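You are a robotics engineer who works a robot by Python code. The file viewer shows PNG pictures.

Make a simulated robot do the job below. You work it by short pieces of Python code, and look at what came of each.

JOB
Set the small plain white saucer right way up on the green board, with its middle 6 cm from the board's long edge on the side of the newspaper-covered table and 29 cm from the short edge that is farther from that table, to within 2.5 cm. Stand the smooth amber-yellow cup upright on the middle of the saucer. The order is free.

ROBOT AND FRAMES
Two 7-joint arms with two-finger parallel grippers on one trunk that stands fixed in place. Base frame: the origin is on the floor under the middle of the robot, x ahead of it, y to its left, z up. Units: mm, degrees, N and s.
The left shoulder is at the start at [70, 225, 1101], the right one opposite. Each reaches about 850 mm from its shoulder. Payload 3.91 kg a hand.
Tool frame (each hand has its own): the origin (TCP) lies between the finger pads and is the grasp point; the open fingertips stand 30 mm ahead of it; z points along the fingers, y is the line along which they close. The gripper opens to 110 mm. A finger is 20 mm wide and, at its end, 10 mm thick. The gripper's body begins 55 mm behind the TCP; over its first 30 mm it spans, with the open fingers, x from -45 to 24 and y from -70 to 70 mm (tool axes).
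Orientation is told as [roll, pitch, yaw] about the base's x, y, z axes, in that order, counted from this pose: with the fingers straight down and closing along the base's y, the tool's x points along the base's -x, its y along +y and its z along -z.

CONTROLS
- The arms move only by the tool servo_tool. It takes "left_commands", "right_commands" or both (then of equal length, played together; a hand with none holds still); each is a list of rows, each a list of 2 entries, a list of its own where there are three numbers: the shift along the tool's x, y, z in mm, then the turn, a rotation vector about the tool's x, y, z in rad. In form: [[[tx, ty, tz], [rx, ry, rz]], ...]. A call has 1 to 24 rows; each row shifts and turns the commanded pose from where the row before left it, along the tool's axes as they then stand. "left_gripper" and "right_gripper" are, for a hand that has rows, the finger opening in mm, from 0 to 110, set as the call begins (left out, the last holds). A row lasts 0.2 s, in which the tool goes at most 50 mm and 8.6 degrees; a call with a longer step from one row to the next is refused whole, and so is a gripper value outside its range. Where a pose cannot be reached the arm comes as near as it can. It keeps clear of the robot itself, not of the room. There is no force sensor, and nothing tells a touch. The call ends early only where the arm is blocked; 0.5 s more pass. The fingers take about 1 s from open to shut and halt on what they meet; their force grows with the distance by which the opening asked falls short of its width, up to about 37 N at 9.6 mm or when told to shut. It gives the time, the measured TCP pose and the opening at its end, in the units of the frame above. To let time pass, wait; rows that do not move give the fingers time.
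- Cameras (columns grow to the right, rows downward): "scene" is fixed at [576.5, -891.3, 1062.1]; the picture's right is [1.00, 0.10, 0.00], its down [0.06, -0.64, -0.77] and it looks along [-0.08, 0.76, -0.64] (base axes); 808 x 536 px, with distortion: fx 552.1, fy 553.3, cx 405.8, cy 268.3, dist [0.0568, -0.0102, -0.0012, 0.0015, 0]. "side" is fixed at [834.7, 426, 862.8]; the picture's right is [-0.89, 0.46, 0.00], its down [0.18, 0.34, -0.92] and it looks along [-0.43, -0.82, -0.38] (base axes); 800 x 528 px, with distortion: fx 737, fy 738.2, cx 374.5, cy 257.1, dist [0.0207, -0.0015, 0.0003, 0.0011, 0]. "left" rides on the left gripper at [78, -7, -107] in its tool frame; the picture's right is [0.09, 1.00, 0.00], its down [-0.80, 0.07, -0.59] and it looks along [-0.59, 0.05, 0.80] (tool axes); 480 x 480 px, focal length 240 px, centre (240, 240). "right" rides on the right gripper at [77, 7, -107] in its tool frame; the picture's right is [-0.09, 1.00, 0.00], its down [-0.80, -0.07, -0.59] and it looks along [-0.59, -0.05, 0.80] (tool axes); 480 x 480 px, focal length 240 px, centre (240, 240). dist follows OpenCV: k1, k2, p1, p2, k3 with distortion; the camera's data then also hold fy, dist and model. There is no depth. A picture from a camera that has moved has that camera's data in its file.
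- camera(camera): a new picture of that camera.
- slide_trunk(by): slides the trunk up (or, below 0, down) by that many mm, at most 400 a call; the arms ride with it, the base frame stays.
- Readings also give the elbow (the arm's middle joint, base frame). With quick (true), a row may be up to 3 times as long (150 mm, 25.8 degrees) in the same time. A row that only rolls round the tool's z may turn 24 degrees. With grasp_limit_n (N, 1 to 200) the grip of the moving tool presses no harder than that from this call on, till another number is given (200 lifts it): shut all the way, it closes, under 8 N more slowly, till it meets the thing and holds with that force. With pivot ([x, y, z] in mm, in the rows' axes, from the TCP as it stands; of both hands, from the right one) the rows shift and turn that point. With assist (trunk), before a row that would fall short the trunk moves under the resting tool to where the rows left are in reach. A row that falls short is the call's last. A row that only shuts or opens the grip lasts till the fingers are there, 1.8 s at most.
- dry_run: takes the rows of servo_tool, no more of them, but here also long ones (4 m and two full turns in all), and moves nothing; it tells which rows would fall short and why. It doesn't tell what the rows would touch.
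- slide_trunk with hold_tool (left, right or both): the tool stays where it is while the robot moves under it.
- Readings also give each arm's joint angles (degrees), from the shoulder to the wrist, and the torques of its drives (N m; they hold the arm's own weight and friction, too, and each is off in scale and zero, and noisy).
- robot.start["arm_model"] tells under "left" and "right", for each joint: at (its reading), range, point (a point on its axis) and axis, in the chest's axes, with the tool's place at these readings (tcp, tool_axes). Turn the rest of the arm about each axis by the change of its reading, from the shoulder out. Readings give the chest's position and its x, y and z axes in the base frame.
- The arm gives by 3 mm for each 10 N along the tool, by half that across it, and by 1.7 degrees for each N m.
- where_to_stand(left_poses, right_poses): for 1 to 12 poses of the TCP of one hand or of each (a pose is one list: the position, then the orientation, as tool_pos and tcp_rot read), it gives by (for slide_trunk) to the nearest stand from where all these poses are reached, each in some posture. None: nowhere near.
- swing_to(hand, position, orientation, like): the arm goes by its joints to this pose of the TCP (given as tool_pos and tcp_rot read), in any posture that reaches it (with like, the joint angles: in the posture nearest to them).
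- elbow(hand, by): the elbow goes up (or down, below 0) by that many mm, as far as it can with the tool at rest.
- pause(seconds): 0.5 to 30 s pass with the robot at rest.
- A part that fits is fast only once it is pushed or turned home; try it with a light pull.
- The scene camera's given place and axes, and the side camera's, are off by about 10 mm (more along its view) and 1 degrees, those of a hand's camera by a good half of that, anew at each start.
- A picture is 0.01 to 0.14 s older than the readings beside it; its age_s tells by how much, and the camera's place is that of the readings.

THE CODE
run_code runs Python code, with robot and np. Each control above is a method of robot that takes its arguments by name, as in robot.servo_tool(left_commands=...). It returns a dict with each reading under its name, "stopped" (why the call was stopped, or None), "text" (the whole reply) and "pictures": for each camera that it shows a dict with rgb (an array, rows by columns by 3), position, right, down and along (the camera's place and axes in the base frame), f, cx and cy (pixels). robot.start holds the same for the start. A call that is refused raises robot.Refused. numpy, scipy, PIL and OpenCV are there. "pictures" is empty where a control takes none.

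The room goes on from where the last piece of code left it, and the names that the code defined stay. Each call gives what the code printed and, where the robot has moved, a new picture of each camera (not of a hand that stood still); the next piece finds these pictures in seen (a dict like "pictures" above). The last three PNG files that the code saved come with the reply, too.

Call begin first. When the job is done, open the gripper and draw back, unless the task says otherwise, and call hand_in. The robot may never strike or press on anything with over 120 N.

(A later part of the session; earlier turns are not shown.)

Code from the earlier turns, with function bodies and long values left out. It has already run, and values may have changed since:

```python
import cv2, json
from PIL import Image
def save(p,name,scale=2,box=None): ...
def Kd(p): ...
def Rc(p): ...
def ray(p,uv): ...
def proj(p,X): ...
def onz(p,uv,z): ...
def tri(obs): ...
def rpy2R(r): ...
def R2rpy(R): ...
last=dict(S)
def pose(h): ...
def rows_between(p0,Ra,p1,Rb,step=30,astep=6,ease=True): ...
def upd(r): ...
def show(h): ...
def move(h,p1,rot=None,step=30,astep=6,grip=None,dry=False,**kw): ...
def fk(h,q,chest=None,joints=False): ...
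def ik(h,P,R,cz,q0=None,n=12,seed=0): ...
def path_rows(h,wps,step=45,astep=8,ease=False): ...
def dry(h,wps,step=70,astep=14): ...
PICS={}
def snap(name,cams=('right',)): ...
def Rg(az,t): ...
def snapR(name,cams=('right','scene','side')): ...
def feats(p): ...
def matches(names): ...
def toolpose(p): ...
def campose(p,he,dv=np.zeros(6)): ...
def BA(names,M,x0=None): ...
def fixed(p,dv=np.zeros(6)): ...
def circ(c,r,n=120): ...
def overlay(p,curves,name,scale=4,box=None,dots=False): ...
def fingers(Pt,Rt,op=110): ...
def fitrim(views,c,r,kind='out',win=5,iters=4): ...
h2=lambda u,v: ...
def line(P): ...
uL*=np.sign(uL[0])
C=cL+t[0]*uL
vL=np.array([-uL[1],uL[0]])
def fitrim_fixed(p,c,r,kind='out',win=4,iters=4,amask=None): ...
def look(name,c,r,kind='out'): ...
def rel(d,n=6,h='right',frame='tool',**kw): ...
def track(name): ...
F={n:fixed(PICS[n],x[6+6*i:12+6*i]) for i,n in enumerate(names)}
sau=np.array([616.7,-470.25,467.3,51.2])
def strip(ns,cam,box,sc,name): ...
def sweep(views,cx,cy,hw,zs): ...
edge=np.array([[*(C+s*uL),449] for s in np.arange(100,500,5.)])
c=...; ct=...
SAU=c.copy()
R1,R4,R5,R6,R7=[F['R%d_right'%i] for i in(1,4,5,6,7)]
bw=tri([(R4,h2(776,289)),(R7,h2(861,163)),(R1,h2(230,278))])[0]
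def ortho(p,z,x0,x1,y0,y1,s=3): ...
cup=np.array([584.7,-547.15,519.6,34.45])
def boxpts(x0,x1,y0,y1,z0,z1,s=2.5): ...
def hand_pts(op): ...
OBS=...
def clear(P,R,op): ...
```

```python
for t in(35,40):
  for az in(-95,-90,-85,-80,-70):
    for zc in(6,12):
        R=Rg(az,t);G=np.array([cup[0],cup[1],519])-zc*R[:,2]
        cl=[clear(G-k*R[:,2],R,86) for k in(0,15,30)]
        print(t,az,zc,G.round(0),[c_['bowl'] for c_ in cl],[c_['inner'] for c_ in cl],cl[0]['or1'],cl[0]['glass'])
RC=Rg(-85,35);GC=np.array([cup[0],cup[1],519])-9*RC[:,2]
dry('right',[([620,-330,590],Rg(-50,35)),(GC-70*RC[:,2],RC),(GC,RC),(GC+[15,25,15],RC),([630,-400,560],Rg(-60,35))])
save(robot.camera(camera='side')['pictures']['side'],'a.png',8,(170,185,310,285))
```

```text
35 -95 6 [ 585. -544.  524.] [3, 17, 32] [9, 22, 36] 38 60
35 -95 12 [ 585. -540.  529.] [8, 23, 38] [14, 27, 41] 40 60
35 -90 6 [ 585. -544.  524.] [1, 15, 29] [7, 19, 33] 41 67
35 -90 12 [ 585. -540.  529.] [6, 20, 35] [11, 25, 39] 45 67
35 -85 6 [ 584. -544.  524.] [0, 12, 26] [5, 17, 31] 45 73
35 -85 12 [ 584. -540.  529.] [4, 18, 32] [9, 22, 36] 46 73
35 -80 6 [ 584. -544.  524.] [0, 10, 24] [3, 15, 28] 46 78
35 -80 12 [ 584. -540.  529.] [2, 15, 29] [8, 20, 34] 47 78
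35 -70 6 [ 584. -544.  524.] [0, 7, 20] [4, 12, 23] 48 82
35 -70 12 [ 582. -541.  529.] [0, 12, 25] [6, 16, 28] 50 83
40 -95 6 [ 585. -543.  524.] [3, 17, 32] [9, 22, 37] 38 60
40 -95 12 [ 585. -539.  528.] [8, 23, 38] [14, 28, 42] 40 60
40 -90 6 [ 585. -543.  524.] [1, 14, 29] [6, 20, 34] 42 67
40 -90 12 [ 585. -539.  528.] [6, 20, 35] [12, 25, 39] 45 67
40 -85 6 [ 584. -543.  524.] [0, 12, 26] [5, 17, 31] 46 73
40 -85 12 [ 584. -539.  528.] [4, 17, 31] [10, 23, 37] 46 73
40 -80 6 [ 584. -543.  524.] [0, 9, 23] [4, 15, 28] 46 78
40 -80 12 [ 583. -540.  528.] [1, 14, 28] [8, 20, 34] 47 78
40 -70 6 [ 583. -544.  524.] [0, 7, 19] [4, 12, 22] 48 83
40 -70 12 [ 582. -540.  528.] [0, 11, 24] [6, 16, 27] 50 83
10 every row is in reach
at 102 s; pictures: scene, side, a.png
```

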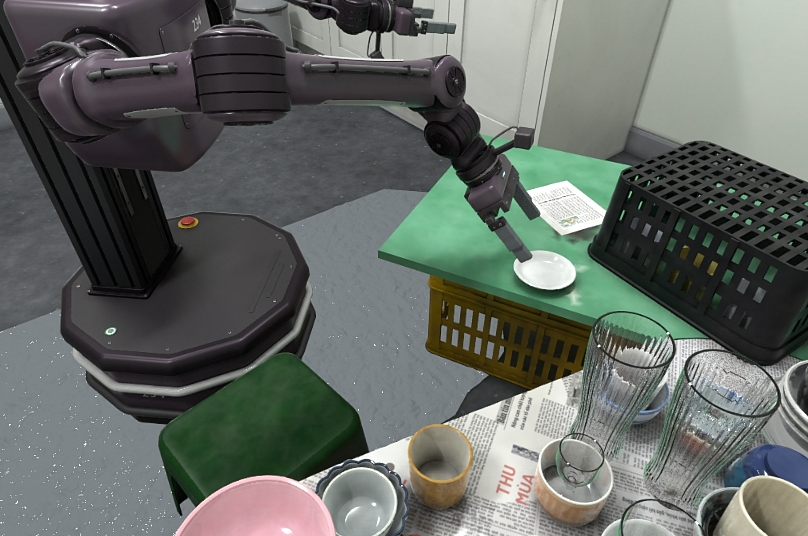

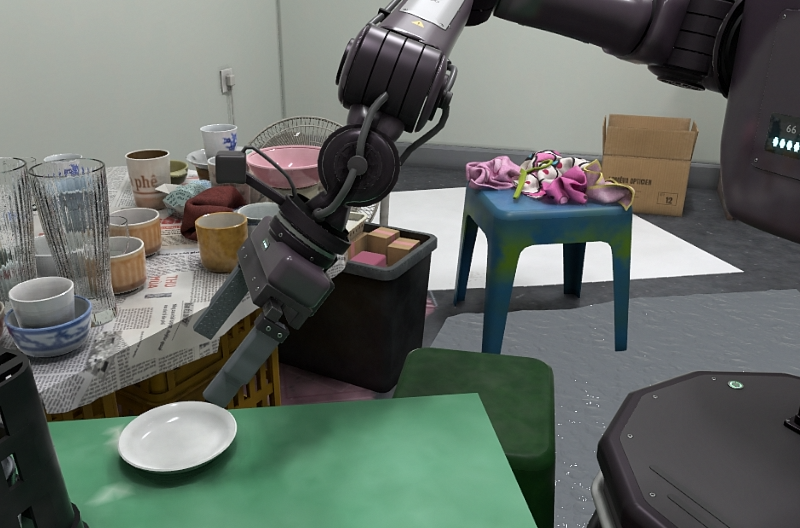

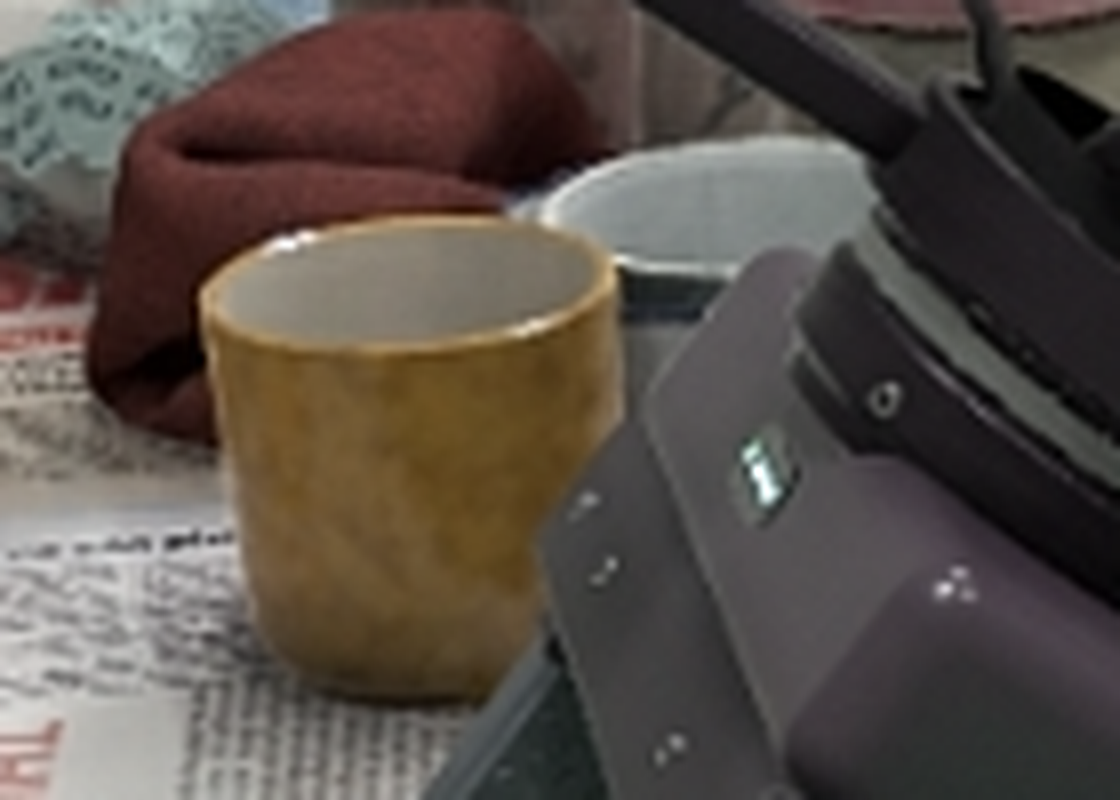

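```python
RC=Rg(-95,35);zc_=RC[:,2];GC=np.array([cup[0],cup[1],519])-11*zc_;print(GC,clear(GC,RC,84))
pre=GC-60*zc_
r=dry('right',[([610,-330,590],Rg(-55,35)),([585,-450,590],Rg(-85,35)),(pre,RC),(GC,RC),(GC+[15,25,15],RC),([630,-400,560],Rg(-60,35))])
if 'every row' in r['text']:
    move('right',[610,-330,590],Rg(-55,35),grip=84)
    move('right',[585,-450,590],Rg(-85,35))
    move('right',pre,RC,step=15,astep=4)
    p,Pt,Rt,c,ct=look('C1',cup[:3],cup[3],'ridge')
    overlay(p,[circ(c,cup[3]),circ([501,-607,497],54)]+fingers(GC,RC,84),'a.png',3,(40,0,440,290))
```

```text
[ 585.25 -540.86  528.01] {'bowl': 8, 'inner': 13, 'or1': 40, 'or2': 63, 'pink': 57, 'glass': 60, 'cloth': 54}
13 every row is in reach
right pos [ 610.8 -332.7  589. ] rot [  0.1  34.6 125. ] open 84.0 q [ 118.6   33.3 -125.8   83.4  -80.3   -8.4   10.3] elb [ 305.6 -376.1  875.7] stopped None t 104.1
right pos [ 585.7 -447.4  590.3] rot [ 0.  35.3 95.3] open 84.0 q [ 119.5   32.3 -138.4   68.7  -84.4    1.8   21.9] elb [ 303.8 -376.   878.2] stopped None t 105.9
right pos [ 589.3 -507.4  578.1] rot [ 0.3 34.7 85. ] open 84.0 q [ 113.5   29.9 -142.8   51.8  -83.5    8.2   18.8] elb [ 318.5 -363.6  851.8] stopped None t 107.6
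rim [ 585.43 -547.48  519.3 ] med 0.0974951531012191
in tool [-0.49  0.61 70.92] tool [ 589.81 -507.79  577.92] [ 0.24 34.65 84.98]
at 108 s; pictures: scene, right, side, a.png
```

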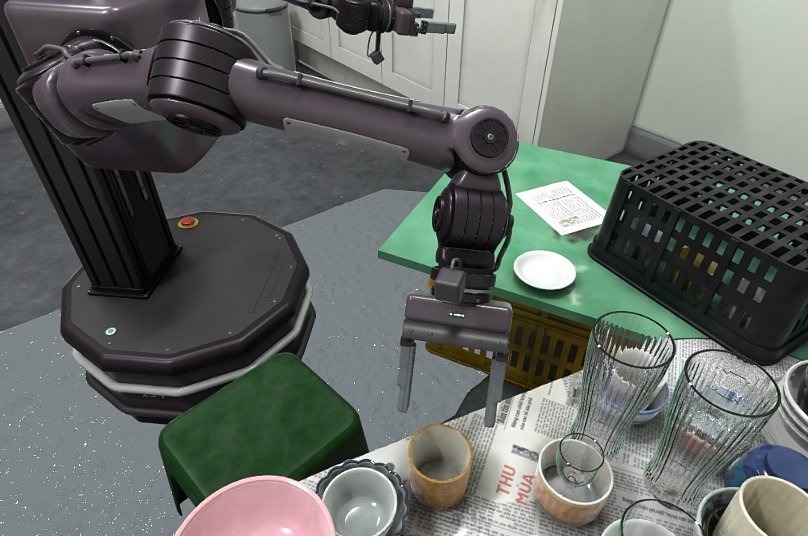

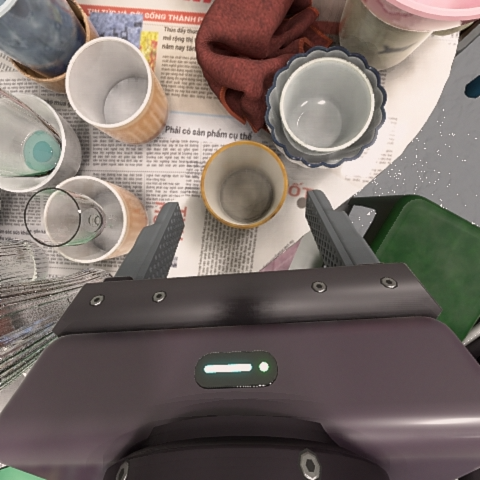

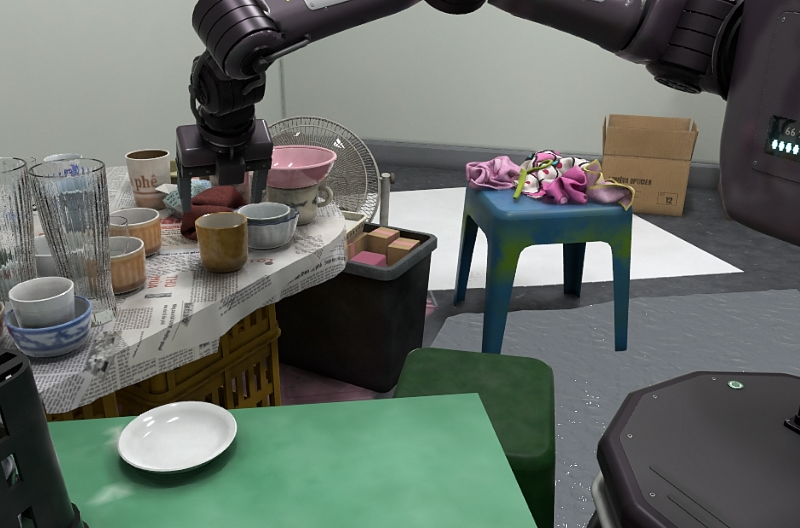

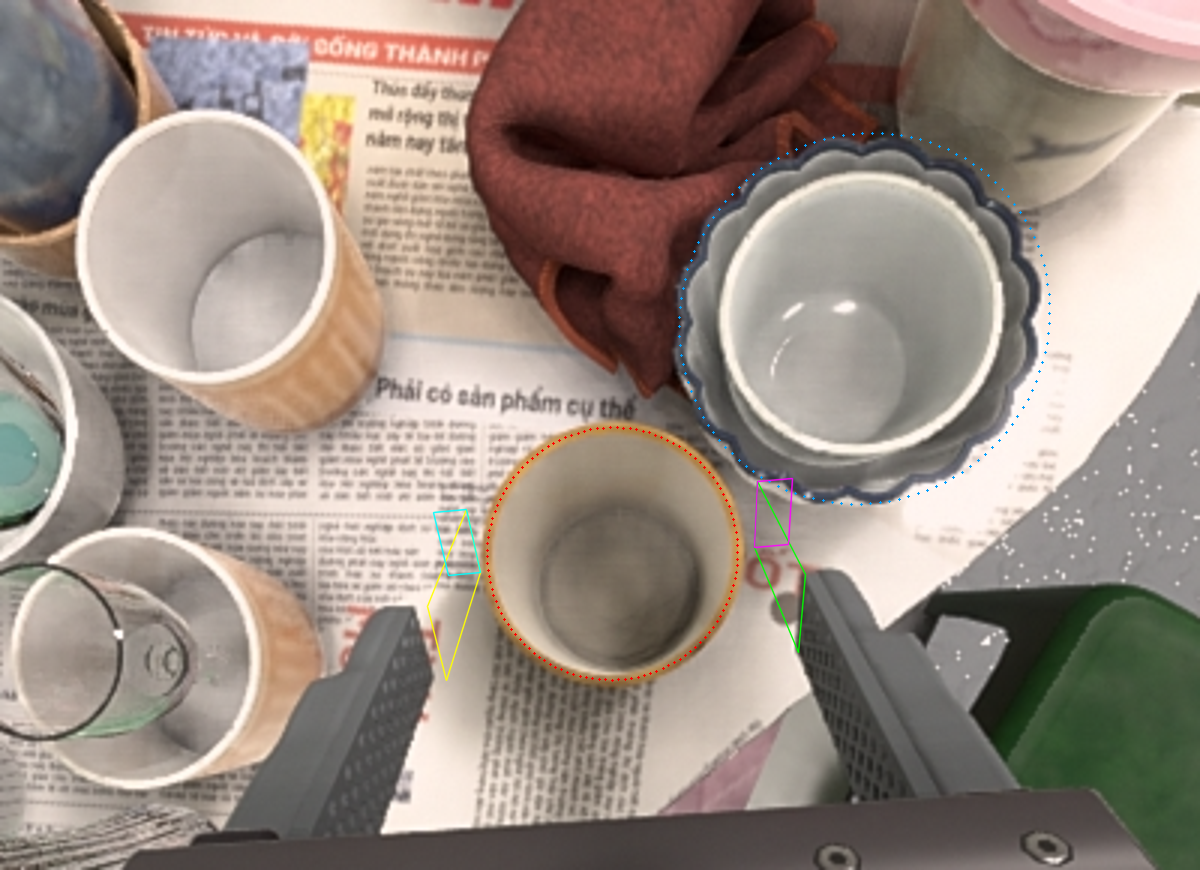

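```python
rel([-0.3,0.4,35],7)
p,Pt,Rt,c,ct=look('C2',cup[:3],cup[3],'ridge')
if abs(ct[1])<3:
    rel([ct[0],ct[1],ct[2]-10.5],7)
    p,Pt,Rt,c,ct=look('C3',cup[:3],cup[3],'ridge')
print(last['right_joint torques'])
overlay(p,[circ(c,cup[3]),circ([501,-607,497],54)]+fingers(Pt,Rt,84),'a.png',3,(40,0,440,290))
save(robot.camera(camera='scene')['pictures']['scene'],'b.png',5,(330,376,520,536));save(robot.camera(camera='side')['pictures']['side'],'c.png',6,(160,170,310,290))
```

```text
right pos [ 585.5 -527.7  549.6] rot [ 0.3 34.6 84.9] open 84.0 q [ 110.2   31.8 -143.2   50.5  -80.     6.9   18.5] elb [ 320.7 -373.   837.7] stopped None t 109.2
rim [ 584.27 -546.87  519.78] med 0.19648358010861558
in tool [-1.22 -0.48 35.28] tool [ 585.68 -527.89  549.51] [ 0.36 34.61 84.99]
right pos [ 585.5 -541.3  527.4] rot [ 0.3 34.6 85. ] open 84.0 q [ 107.3   32.5 -143.3   48.5  -77.5    6.7   18. ] elb [ 322.1 -373.7  826.5] stopped None t 111.1
rim [ 585.12 -547.98  518.81] med 0.19207782984804173
in tool [ 0.24 -0.18 11.1 ] tool [ 585.56 -541.49  527.82] [ 0.26 34.6  84.97]
[18.71, -3.5, 2.42, -4.06, -0.28, -0.64, -0.01]
at 111 s; pictures: scene, right, side, a.png, b.png, c.png
```

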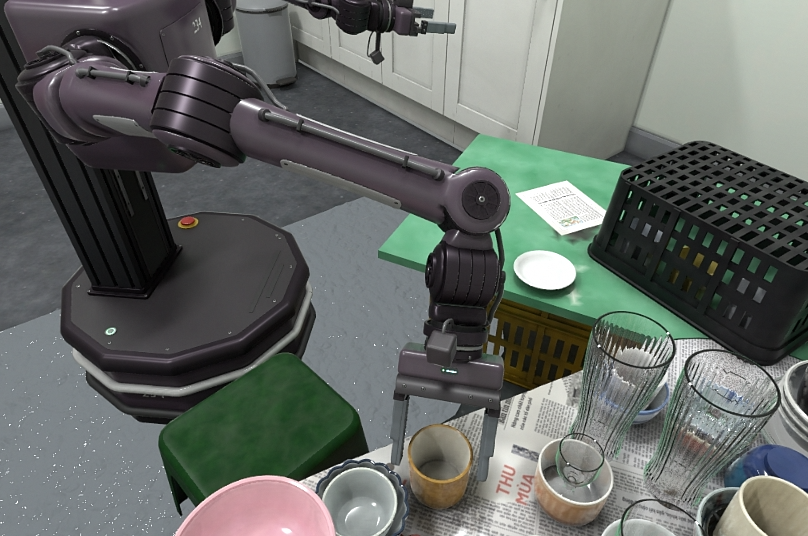

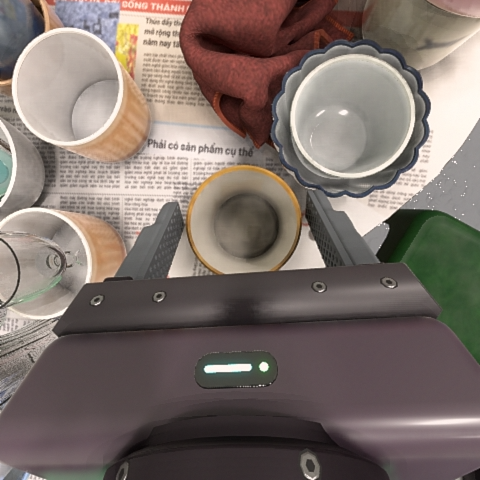

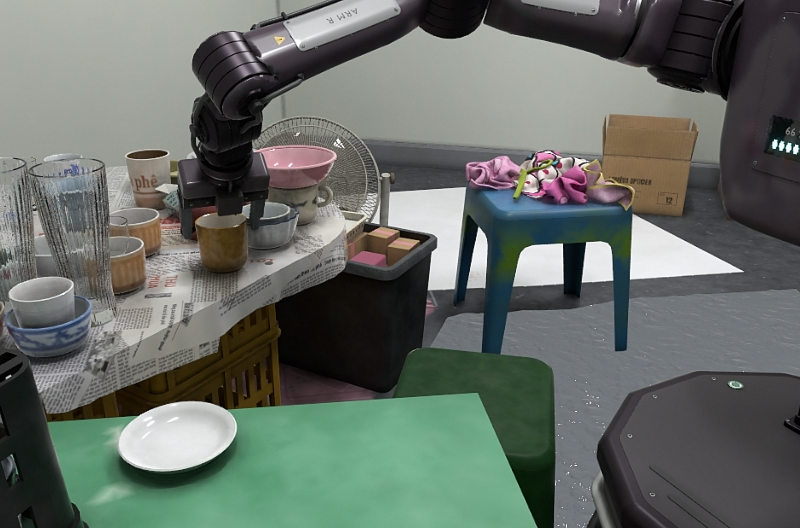

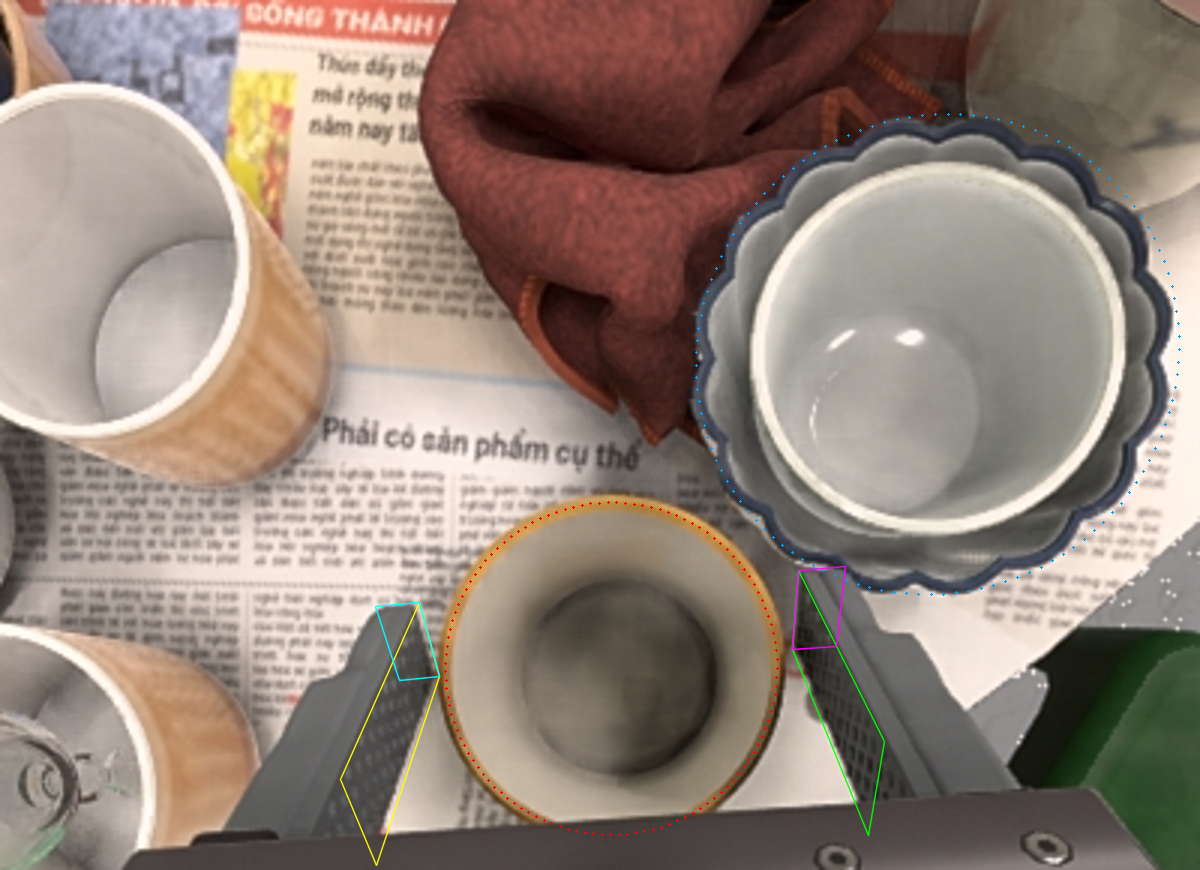

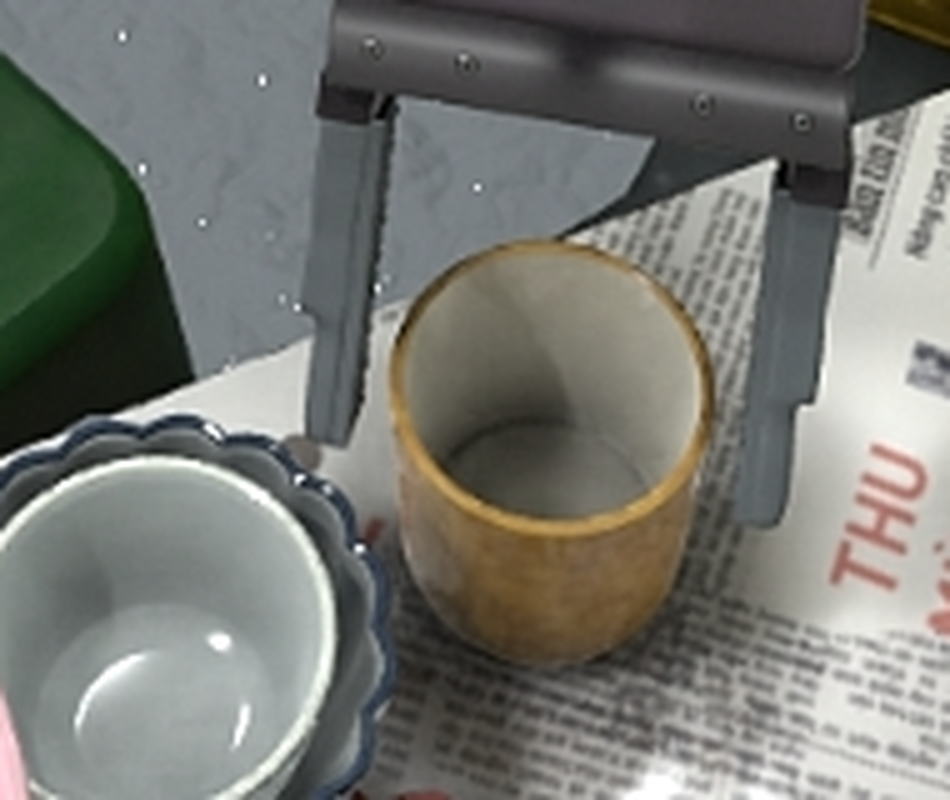

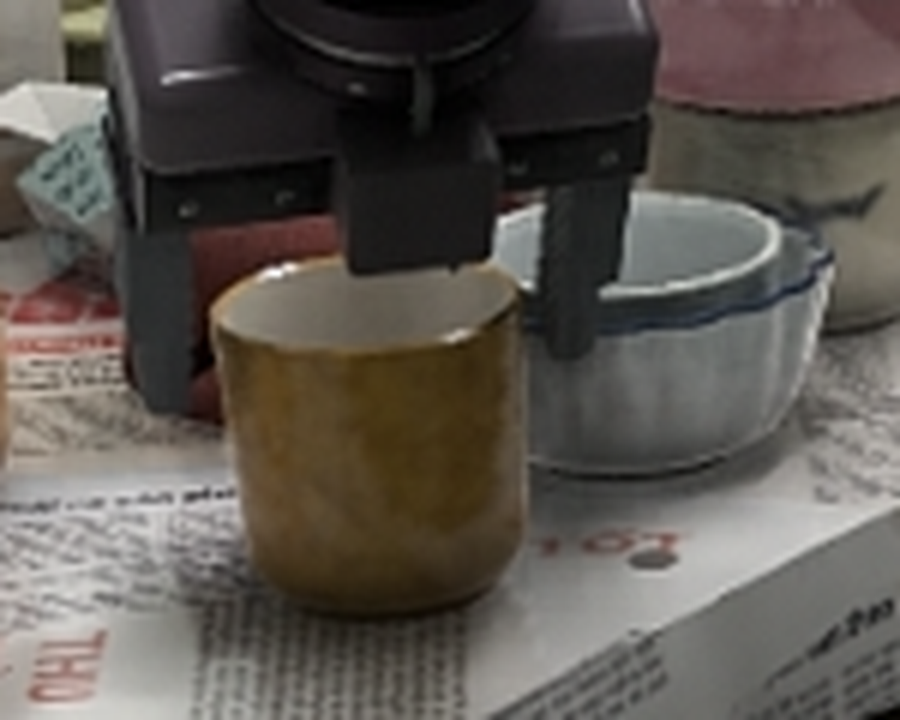

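```python
r=upd(robot.servo_tool(right_commands=[[[0,0,0],[0,0,0]]]*5,right_gripper=63));show('right')
upd(robot.pause(seconds=1));print(last['right_opening'],last['right_joint torques'])
p,Pt,Rt,c,ct=look('C4',cup[:3],cup[3],'ridge');CT=ct.copy();RAD=cup[3];KIND='ridge';ZC=Pt[2]
if 66<last['right_opening']<74:
    rel([3,3,6],4,frame='base');p,Pt,Rt,c,ct=track('C5')
    upd(robot.pause(seconds=5));print(last['right_opening'],last['right_joint torques'])
    p,Pt,Rt,c,ct=track('C6')
    strip(['C4','C6'],'right',(150,130,340,290),3.8,'a.png');strip(['C4','C6'],'side',(170,190,290,290),6,'b.png')
```

```text
right pos [ 585.1 -541.4  527.8] rot [ 0.4 34.8 85. ] open 70.8 q [ 107.4   32.4 -143.4   48.5  -77.6    6.7   17.9] elb [ 322.1 -373.7  826.5] stopped None t 112.6
70.8 [19.42, -2.37, 2.88, -3.39, -0.38, -0.71, 0.01]
rim [ 584.77 -547.49  518.25] med 0.22305102659774756
in tool [-0.11 -0.39 11.56] tool [ 585.03 -540.99  527.81] [ 0.36 34.7  85.02]
right pos [ 588.4 -537.5  535.2] rot [ 0.3 34.6 84.9] open 70.8 q [ 107.6   31.7 -143.2   47.6  -78.3    7.2   17.4] elb [ 323.7 -370.8  825.2] stopped None t 114.6
rim [ 588.29 -544.3   525.21] med 0.20087838657939566
in tool [-0.11 -0.4  11.47] tool [ 588.51 -537.87  534.72] [ 0.24 34.59 84.96]
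70.8 [19.98, -3.01, 2.67, -3.94, -0.44, -0.83, 0.04]
rim [ 588.08 -544.5   524.92] med 0.1986732246777389
in tool [-0.08 -0.39 11.51] tool [ 588.33 -538.01  534.42] [ 0.31 34.71 84.96]
at 120 s; pictures: scene, right, side, a.png, b.png
```

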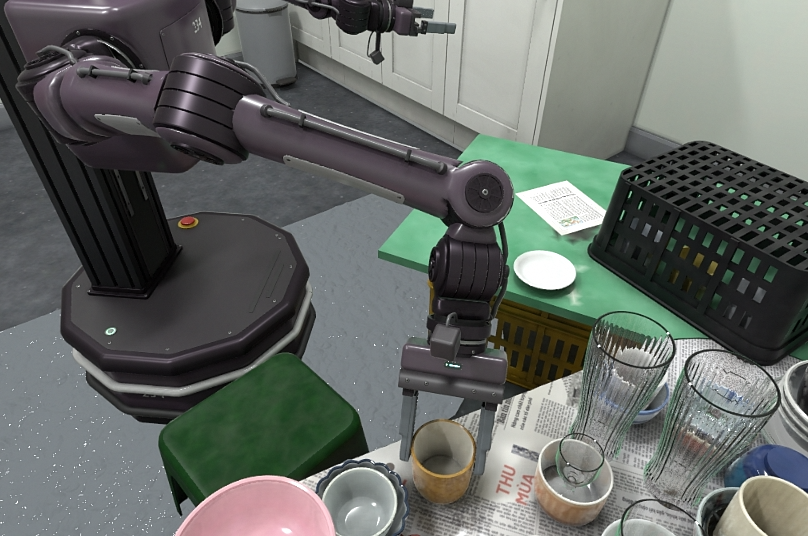

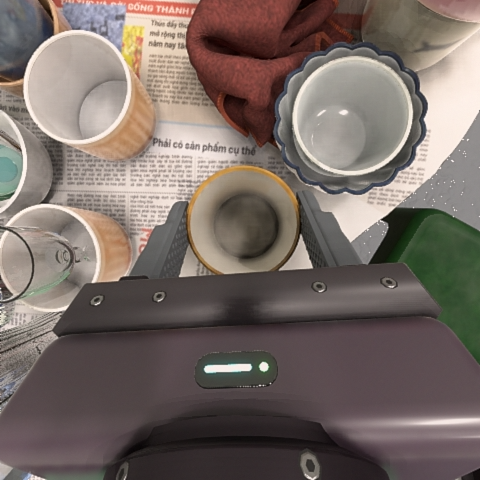

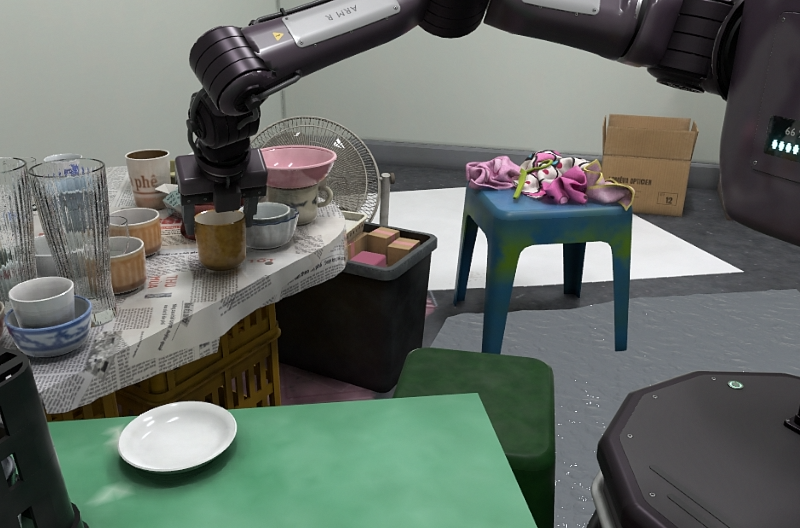

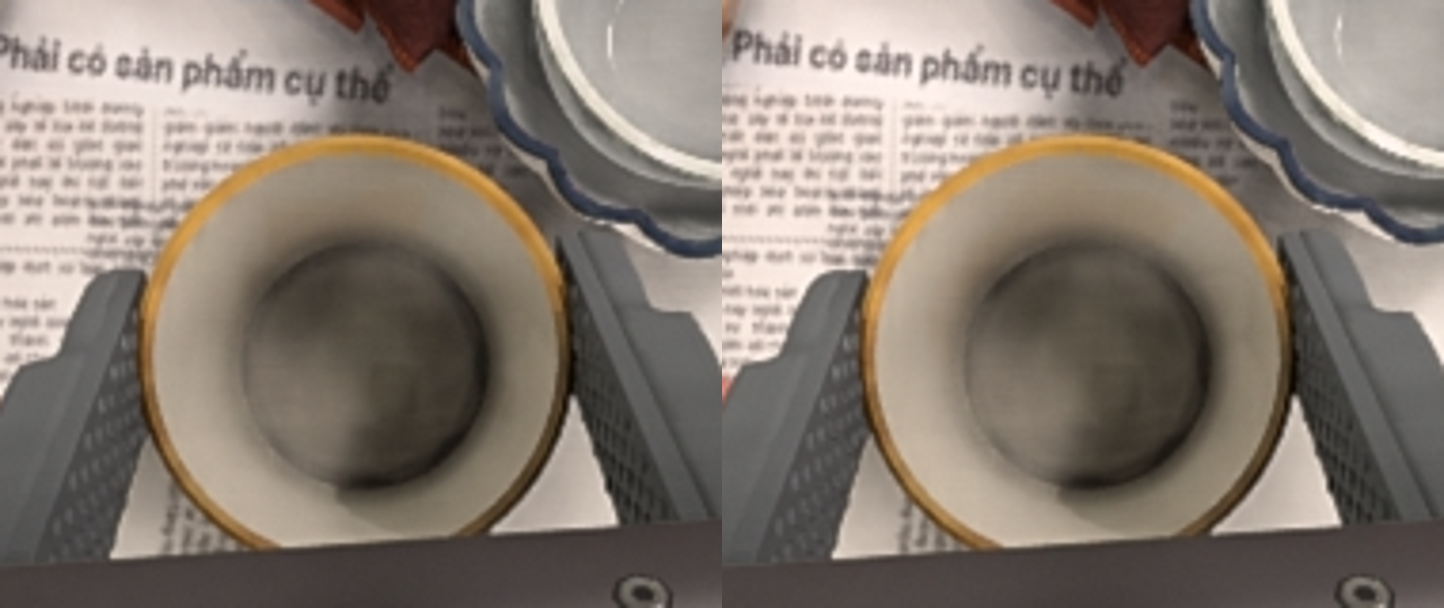

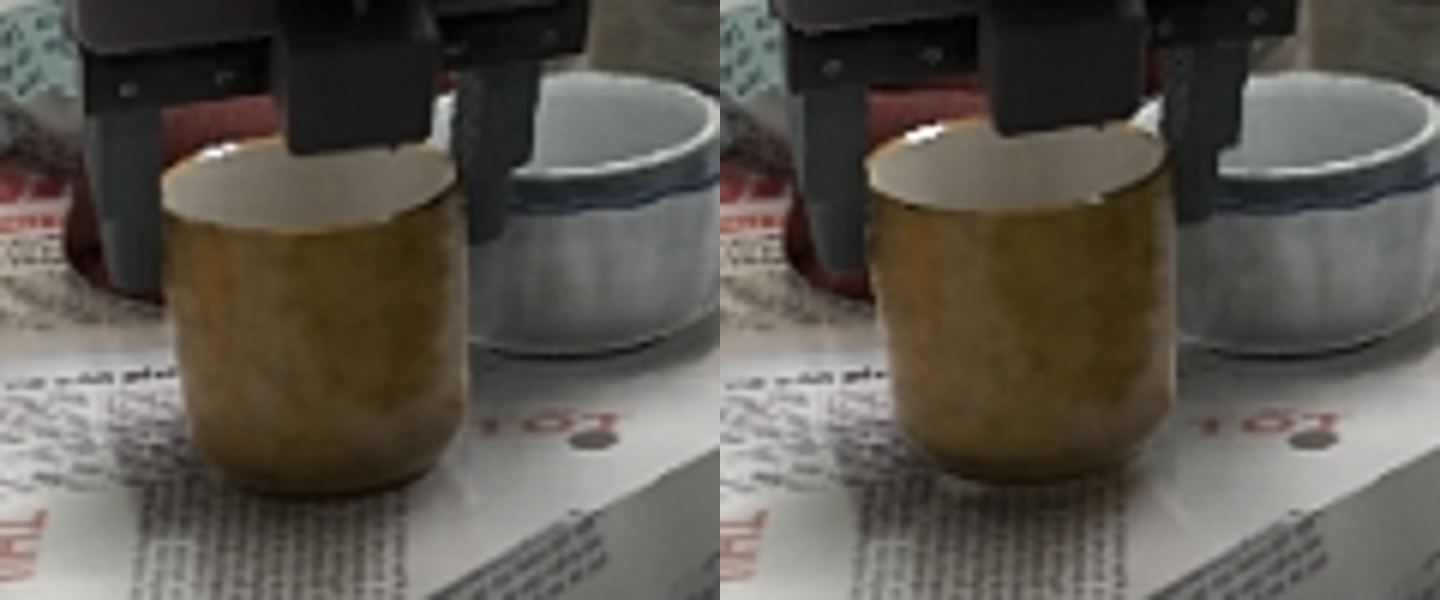

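```python
RQ=Rg(-8,34.7);CT=ct.copy()
PQ=np.array([SAU[0],SAU[1],0])-RQ@CT;PQ[2]=ZC-0.5+5;print(PQ,ZC)
w1=[600,-505,552];w2=[620,-400,568];w3=[670,-260,572];w4=PQ+[0,0,38]
r=dry('right',[(w1,Rg(-90,34.7)),(w2,Rg(-62,34.7)),(w3,Rg(-30,34.7)),(w4,RQ),(PQ-[0,0,5],RQ)])
if 'every row' in r['text']:
    move('right',w1,Rg(-90,34.7),step=8,astep=2);track('C7')
    move('right',w2,Rg(-62,34.7),step=12,astep=3);track('C8')
    move('right',w3,Rg(-30,34.7),step=12,astep=3)
    move('right',w4,RQ,step=12,astep=3)
    p,Pt,Rt,c,ct=track('C9')
    cs=fitrim_fixed(p,[SAU[0],SAU[1],468],51.3)
    print('cup - saucer',c-cs)
    overlay(p,[circ(c,cup[3]),circ(cs,51.3)],'a.png',4,(120,100,380,290))
    save(PICS['C9_side'],'b.png',5,(90,320,270,490))
```

```text
[ 734.86 -148.75  532.31] 527.8141999193273
10 every row is in reach
right pos [ 598.5 -505.2  550.6] rot [-0.5 34.6 90.1] open 70.8 q [ 111.5   31.6 -141.4   54.5  -78.9    4.5   17.7] elb [ 321.2 -368.8  840.7] stopped None t 121.3
rim [ 599.99 -511.74  541.8 ] med 0.19755241084574435
in tool [-0.11 -0.48 11.35] tool [ 599.42 -505.38  551.2 ] [-0.45 34.6  90.04]
right pos [ 621.9 -399.5  569.3] rot [  0.   34.8 117.7] open 70.8 q [ 118.5   33.3 -135.6   75.5  -73.8   -4.5    9.4] elb [ 305.7 -378.1  874.9] stopped None t 124.1
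rim [ 626.38 -405.73  559.96] med 0.19315679691693258
in tool [-0.13 -0.38 11.31] tool [ 623.09 -400.29  569.32] [  0.07  34.8  117.77]
right pos [ 669.4 -259.8  570.8] rot [  0.   34.3 150. ] open 70.8 q [ 113.8   29.1 -123.7   78.7  -65.4   -9.3  -11.9] elb [ 322.7 -356.4  863.8] stopped None t 127.3
right pos [ 733.8 -149.9  571.9] rot [  0.3  34.9 172.2] open 70.8 q [ 109.8   14.7 -124.3   62.4  -53.4    0.3  -30.3] elb [ 350.9 -284.1  849.8] stopped None t 131.1
rim [ 740.97 -150.79  561.77] med 0.1956399841755465
in tool [-0.12 -0.35 11.25] tool [ 734.63 -150.22  571.06] [  0.27  34.99 172.21]
rim [ 744.36 -147.95  480.96] med 0.09690391686727767
cup - saucer [-3.39 -2.84 80.82]
at 131 s; pictures: scene, right, side, a.png, b.png
```

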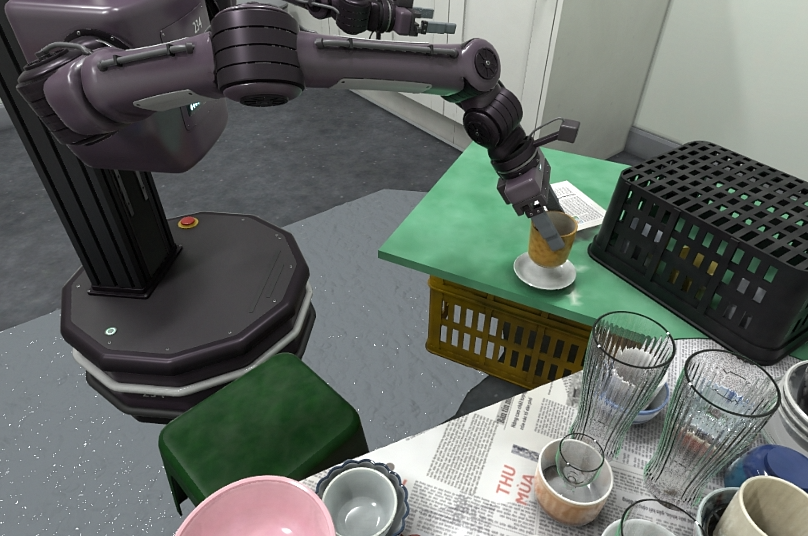

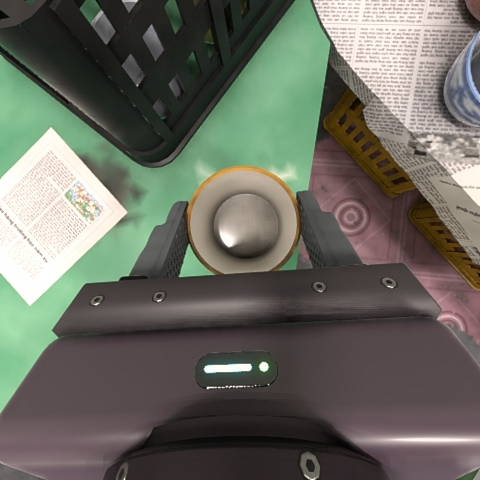

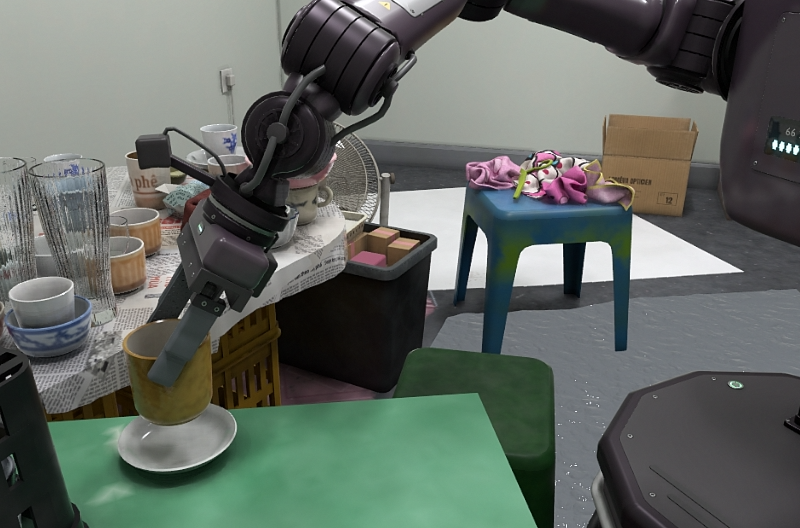

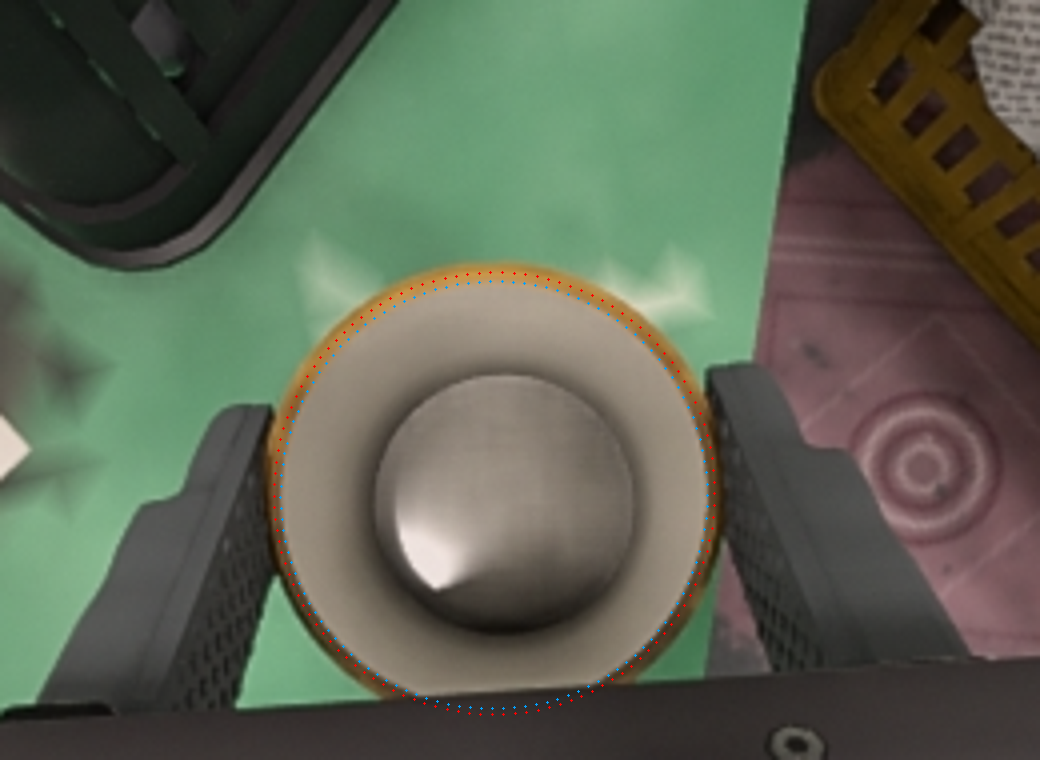

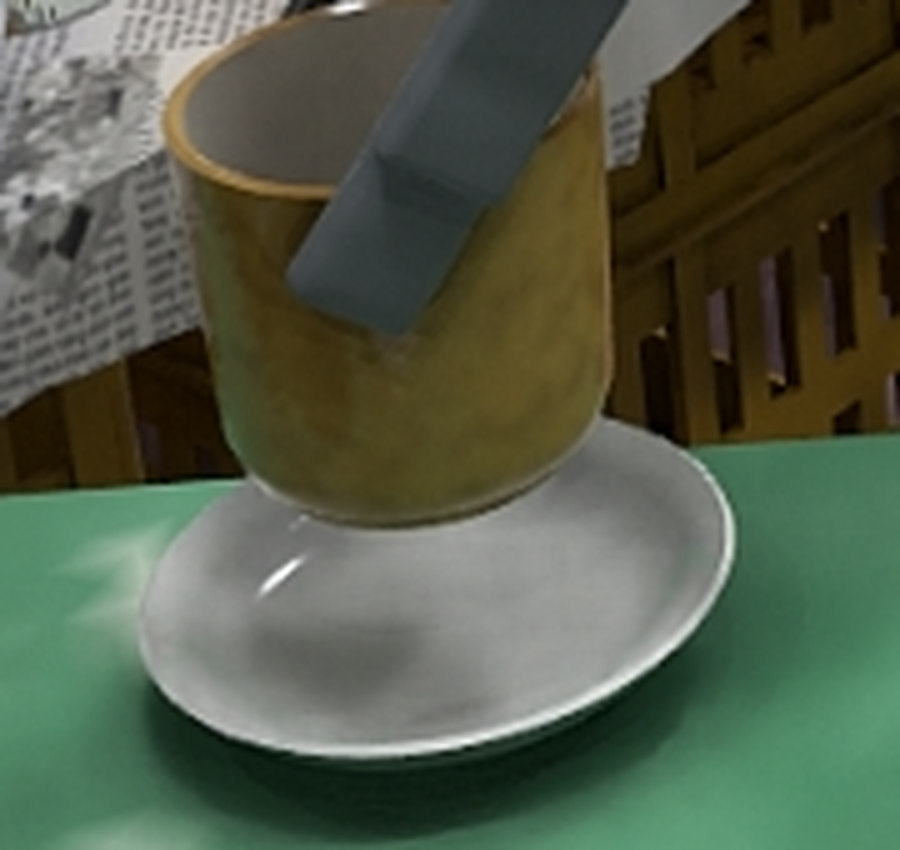

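```python
rel([SAU[0]-c[0],SAU[1]-c[1],-29],9,frame='base');p,Pt,Rt,c,ct=track('D1')
def tq(n=3):
    T=[]
    for i in range(n): upd(robot.pause(seconds=0.5));T.append(last['right_joint torques'])
    return np.mean(T,0)
rel([np.clip(SAU[0]-c[0],-1,1)*0.6,np.clip(SAU[1]-c[1],-1,1)*0.6,-1.5],2,frame='base')
T0=tq();print('T0',T0)
for i in range(8):
    rel([0,0,-1.3],2,frame='base');T=tq(2);print('   dT',T-T0)
    if T[5]-T0[5]>0.2: break
p,Pt,Rt,c,ct=track('D2')
strip(['D1','D2'],'side',(100,330,260,490),4.5,'b.png');strip(['D1','D2'],'scene',(495,200,605,310),6.5,'a.png')
```

```text
right pos [ 735.7 -148.4  541.6] rot [  0.2  35.1 172.1] open 70.8 q [ 106.7   14.3 -124.7   61.7  -51.2   -1.6  -30.1] elb [ 357.  -283.3  832.6] stopped None t 133.1
rim [ 742.41 -149.29  532.2 ] med 0.1989007640145093
in tool [-0.09 -0.33 11.25] tool [ 736.04 -148.71  541.45] [  0.21  35.11 172.15]
right pos [ 734.8 -148.4  540.6] rot [  0.2  35.1 172.2] open 70.8 q [ 106.6   14.3 -124.7   61.8  -51.1   -1.8  -30. ] elb [ 357.  -283.3  832.6] stopped None t 134.0
T0 [21.86  0.13  6.21 -3.17  0.68 -0.79 -0.02]
right pos [ 734.4 -147.9  540.2] rot [  0.2  35.1 172.1] open 70.8 q [ 106.5   14.3 -124.7   61.9  -51.1   -1.9  -29.9] elb [ 356.8 -283.2  830.8] stopped None t 135.9
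   dT [ 0.02 -0.44  0.11  0.16 -0.06 -0.03  0.01]
right pos [ 733.4 -148.6  538.4] rot [  0.2  35.1 172.1] open 70.8 q [ 106.4   14.5 -124.7   62.2  -51.    -2.1  -29.9] elb [ 357.5 -284.9  833.2] stopped None t 137.4
   dT [ 0.14 -0.03  0.18  0.07  0.01  0.02  0.02]
right pos [ 733.6 -148.9  537.2] rot [  0.2  35.1 172.1] open 70.8 q [ 106.3   14.6 -124.7   62.3  -50.9   -2.2  -29.8] elb [ 353.7 -280.4  832.9] stopped None t 138.9
   dT [ 0.08 -0.13  0.09 -0.16 -0.02  0.02  0.04]
right pos [ 733.1 -148.4  534.8] rot [  0.2  35.  172.1] open 70.8 q [ 106.    14.5 -124.8   62.   -50.7   -2.3  -29.9] elb [ 354.2 -282.8  832.1] stopped None t 140.7
   dT [ 0.46 -0.13  0.07  0.06  0.04 -0.01  0.02]
right pos [ 732.4 -149.3  532.4] rot [  0.2  35.  172.1] open 70.8 q [ 106.    14.5 -124.8   62.1  -50.7   -2.4  -29.9] elb [ 354.2 -282.8  832.1] stopped None t 142.2
   dT [-0.14 -0.03  0.13  0.23  0.01  0.01  0.03]
right pos [ 732.9 -149.3  532.4] rot [  0.2  35.1 172.2] open 70.8 q [ 105.9   14.4 -124.8   61.9  -50.6   -2.3  -29.9] elb [ 353.1 -284.5  830.4] stopped None t 143.9
   dT [-2.25 -0.32 -0.79  0.74 -0.47  0.38  0.03]
rim [ 739.28 -149.58  523.41] med 0.19628365025879074
in tool [-0.13 -0.35 11.27] tool [ 732.93 -149.01  532.71] [  0.21  35.1  172.1 ]
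at 145 s; pictures: scene, right, side, b.png, a.png
```

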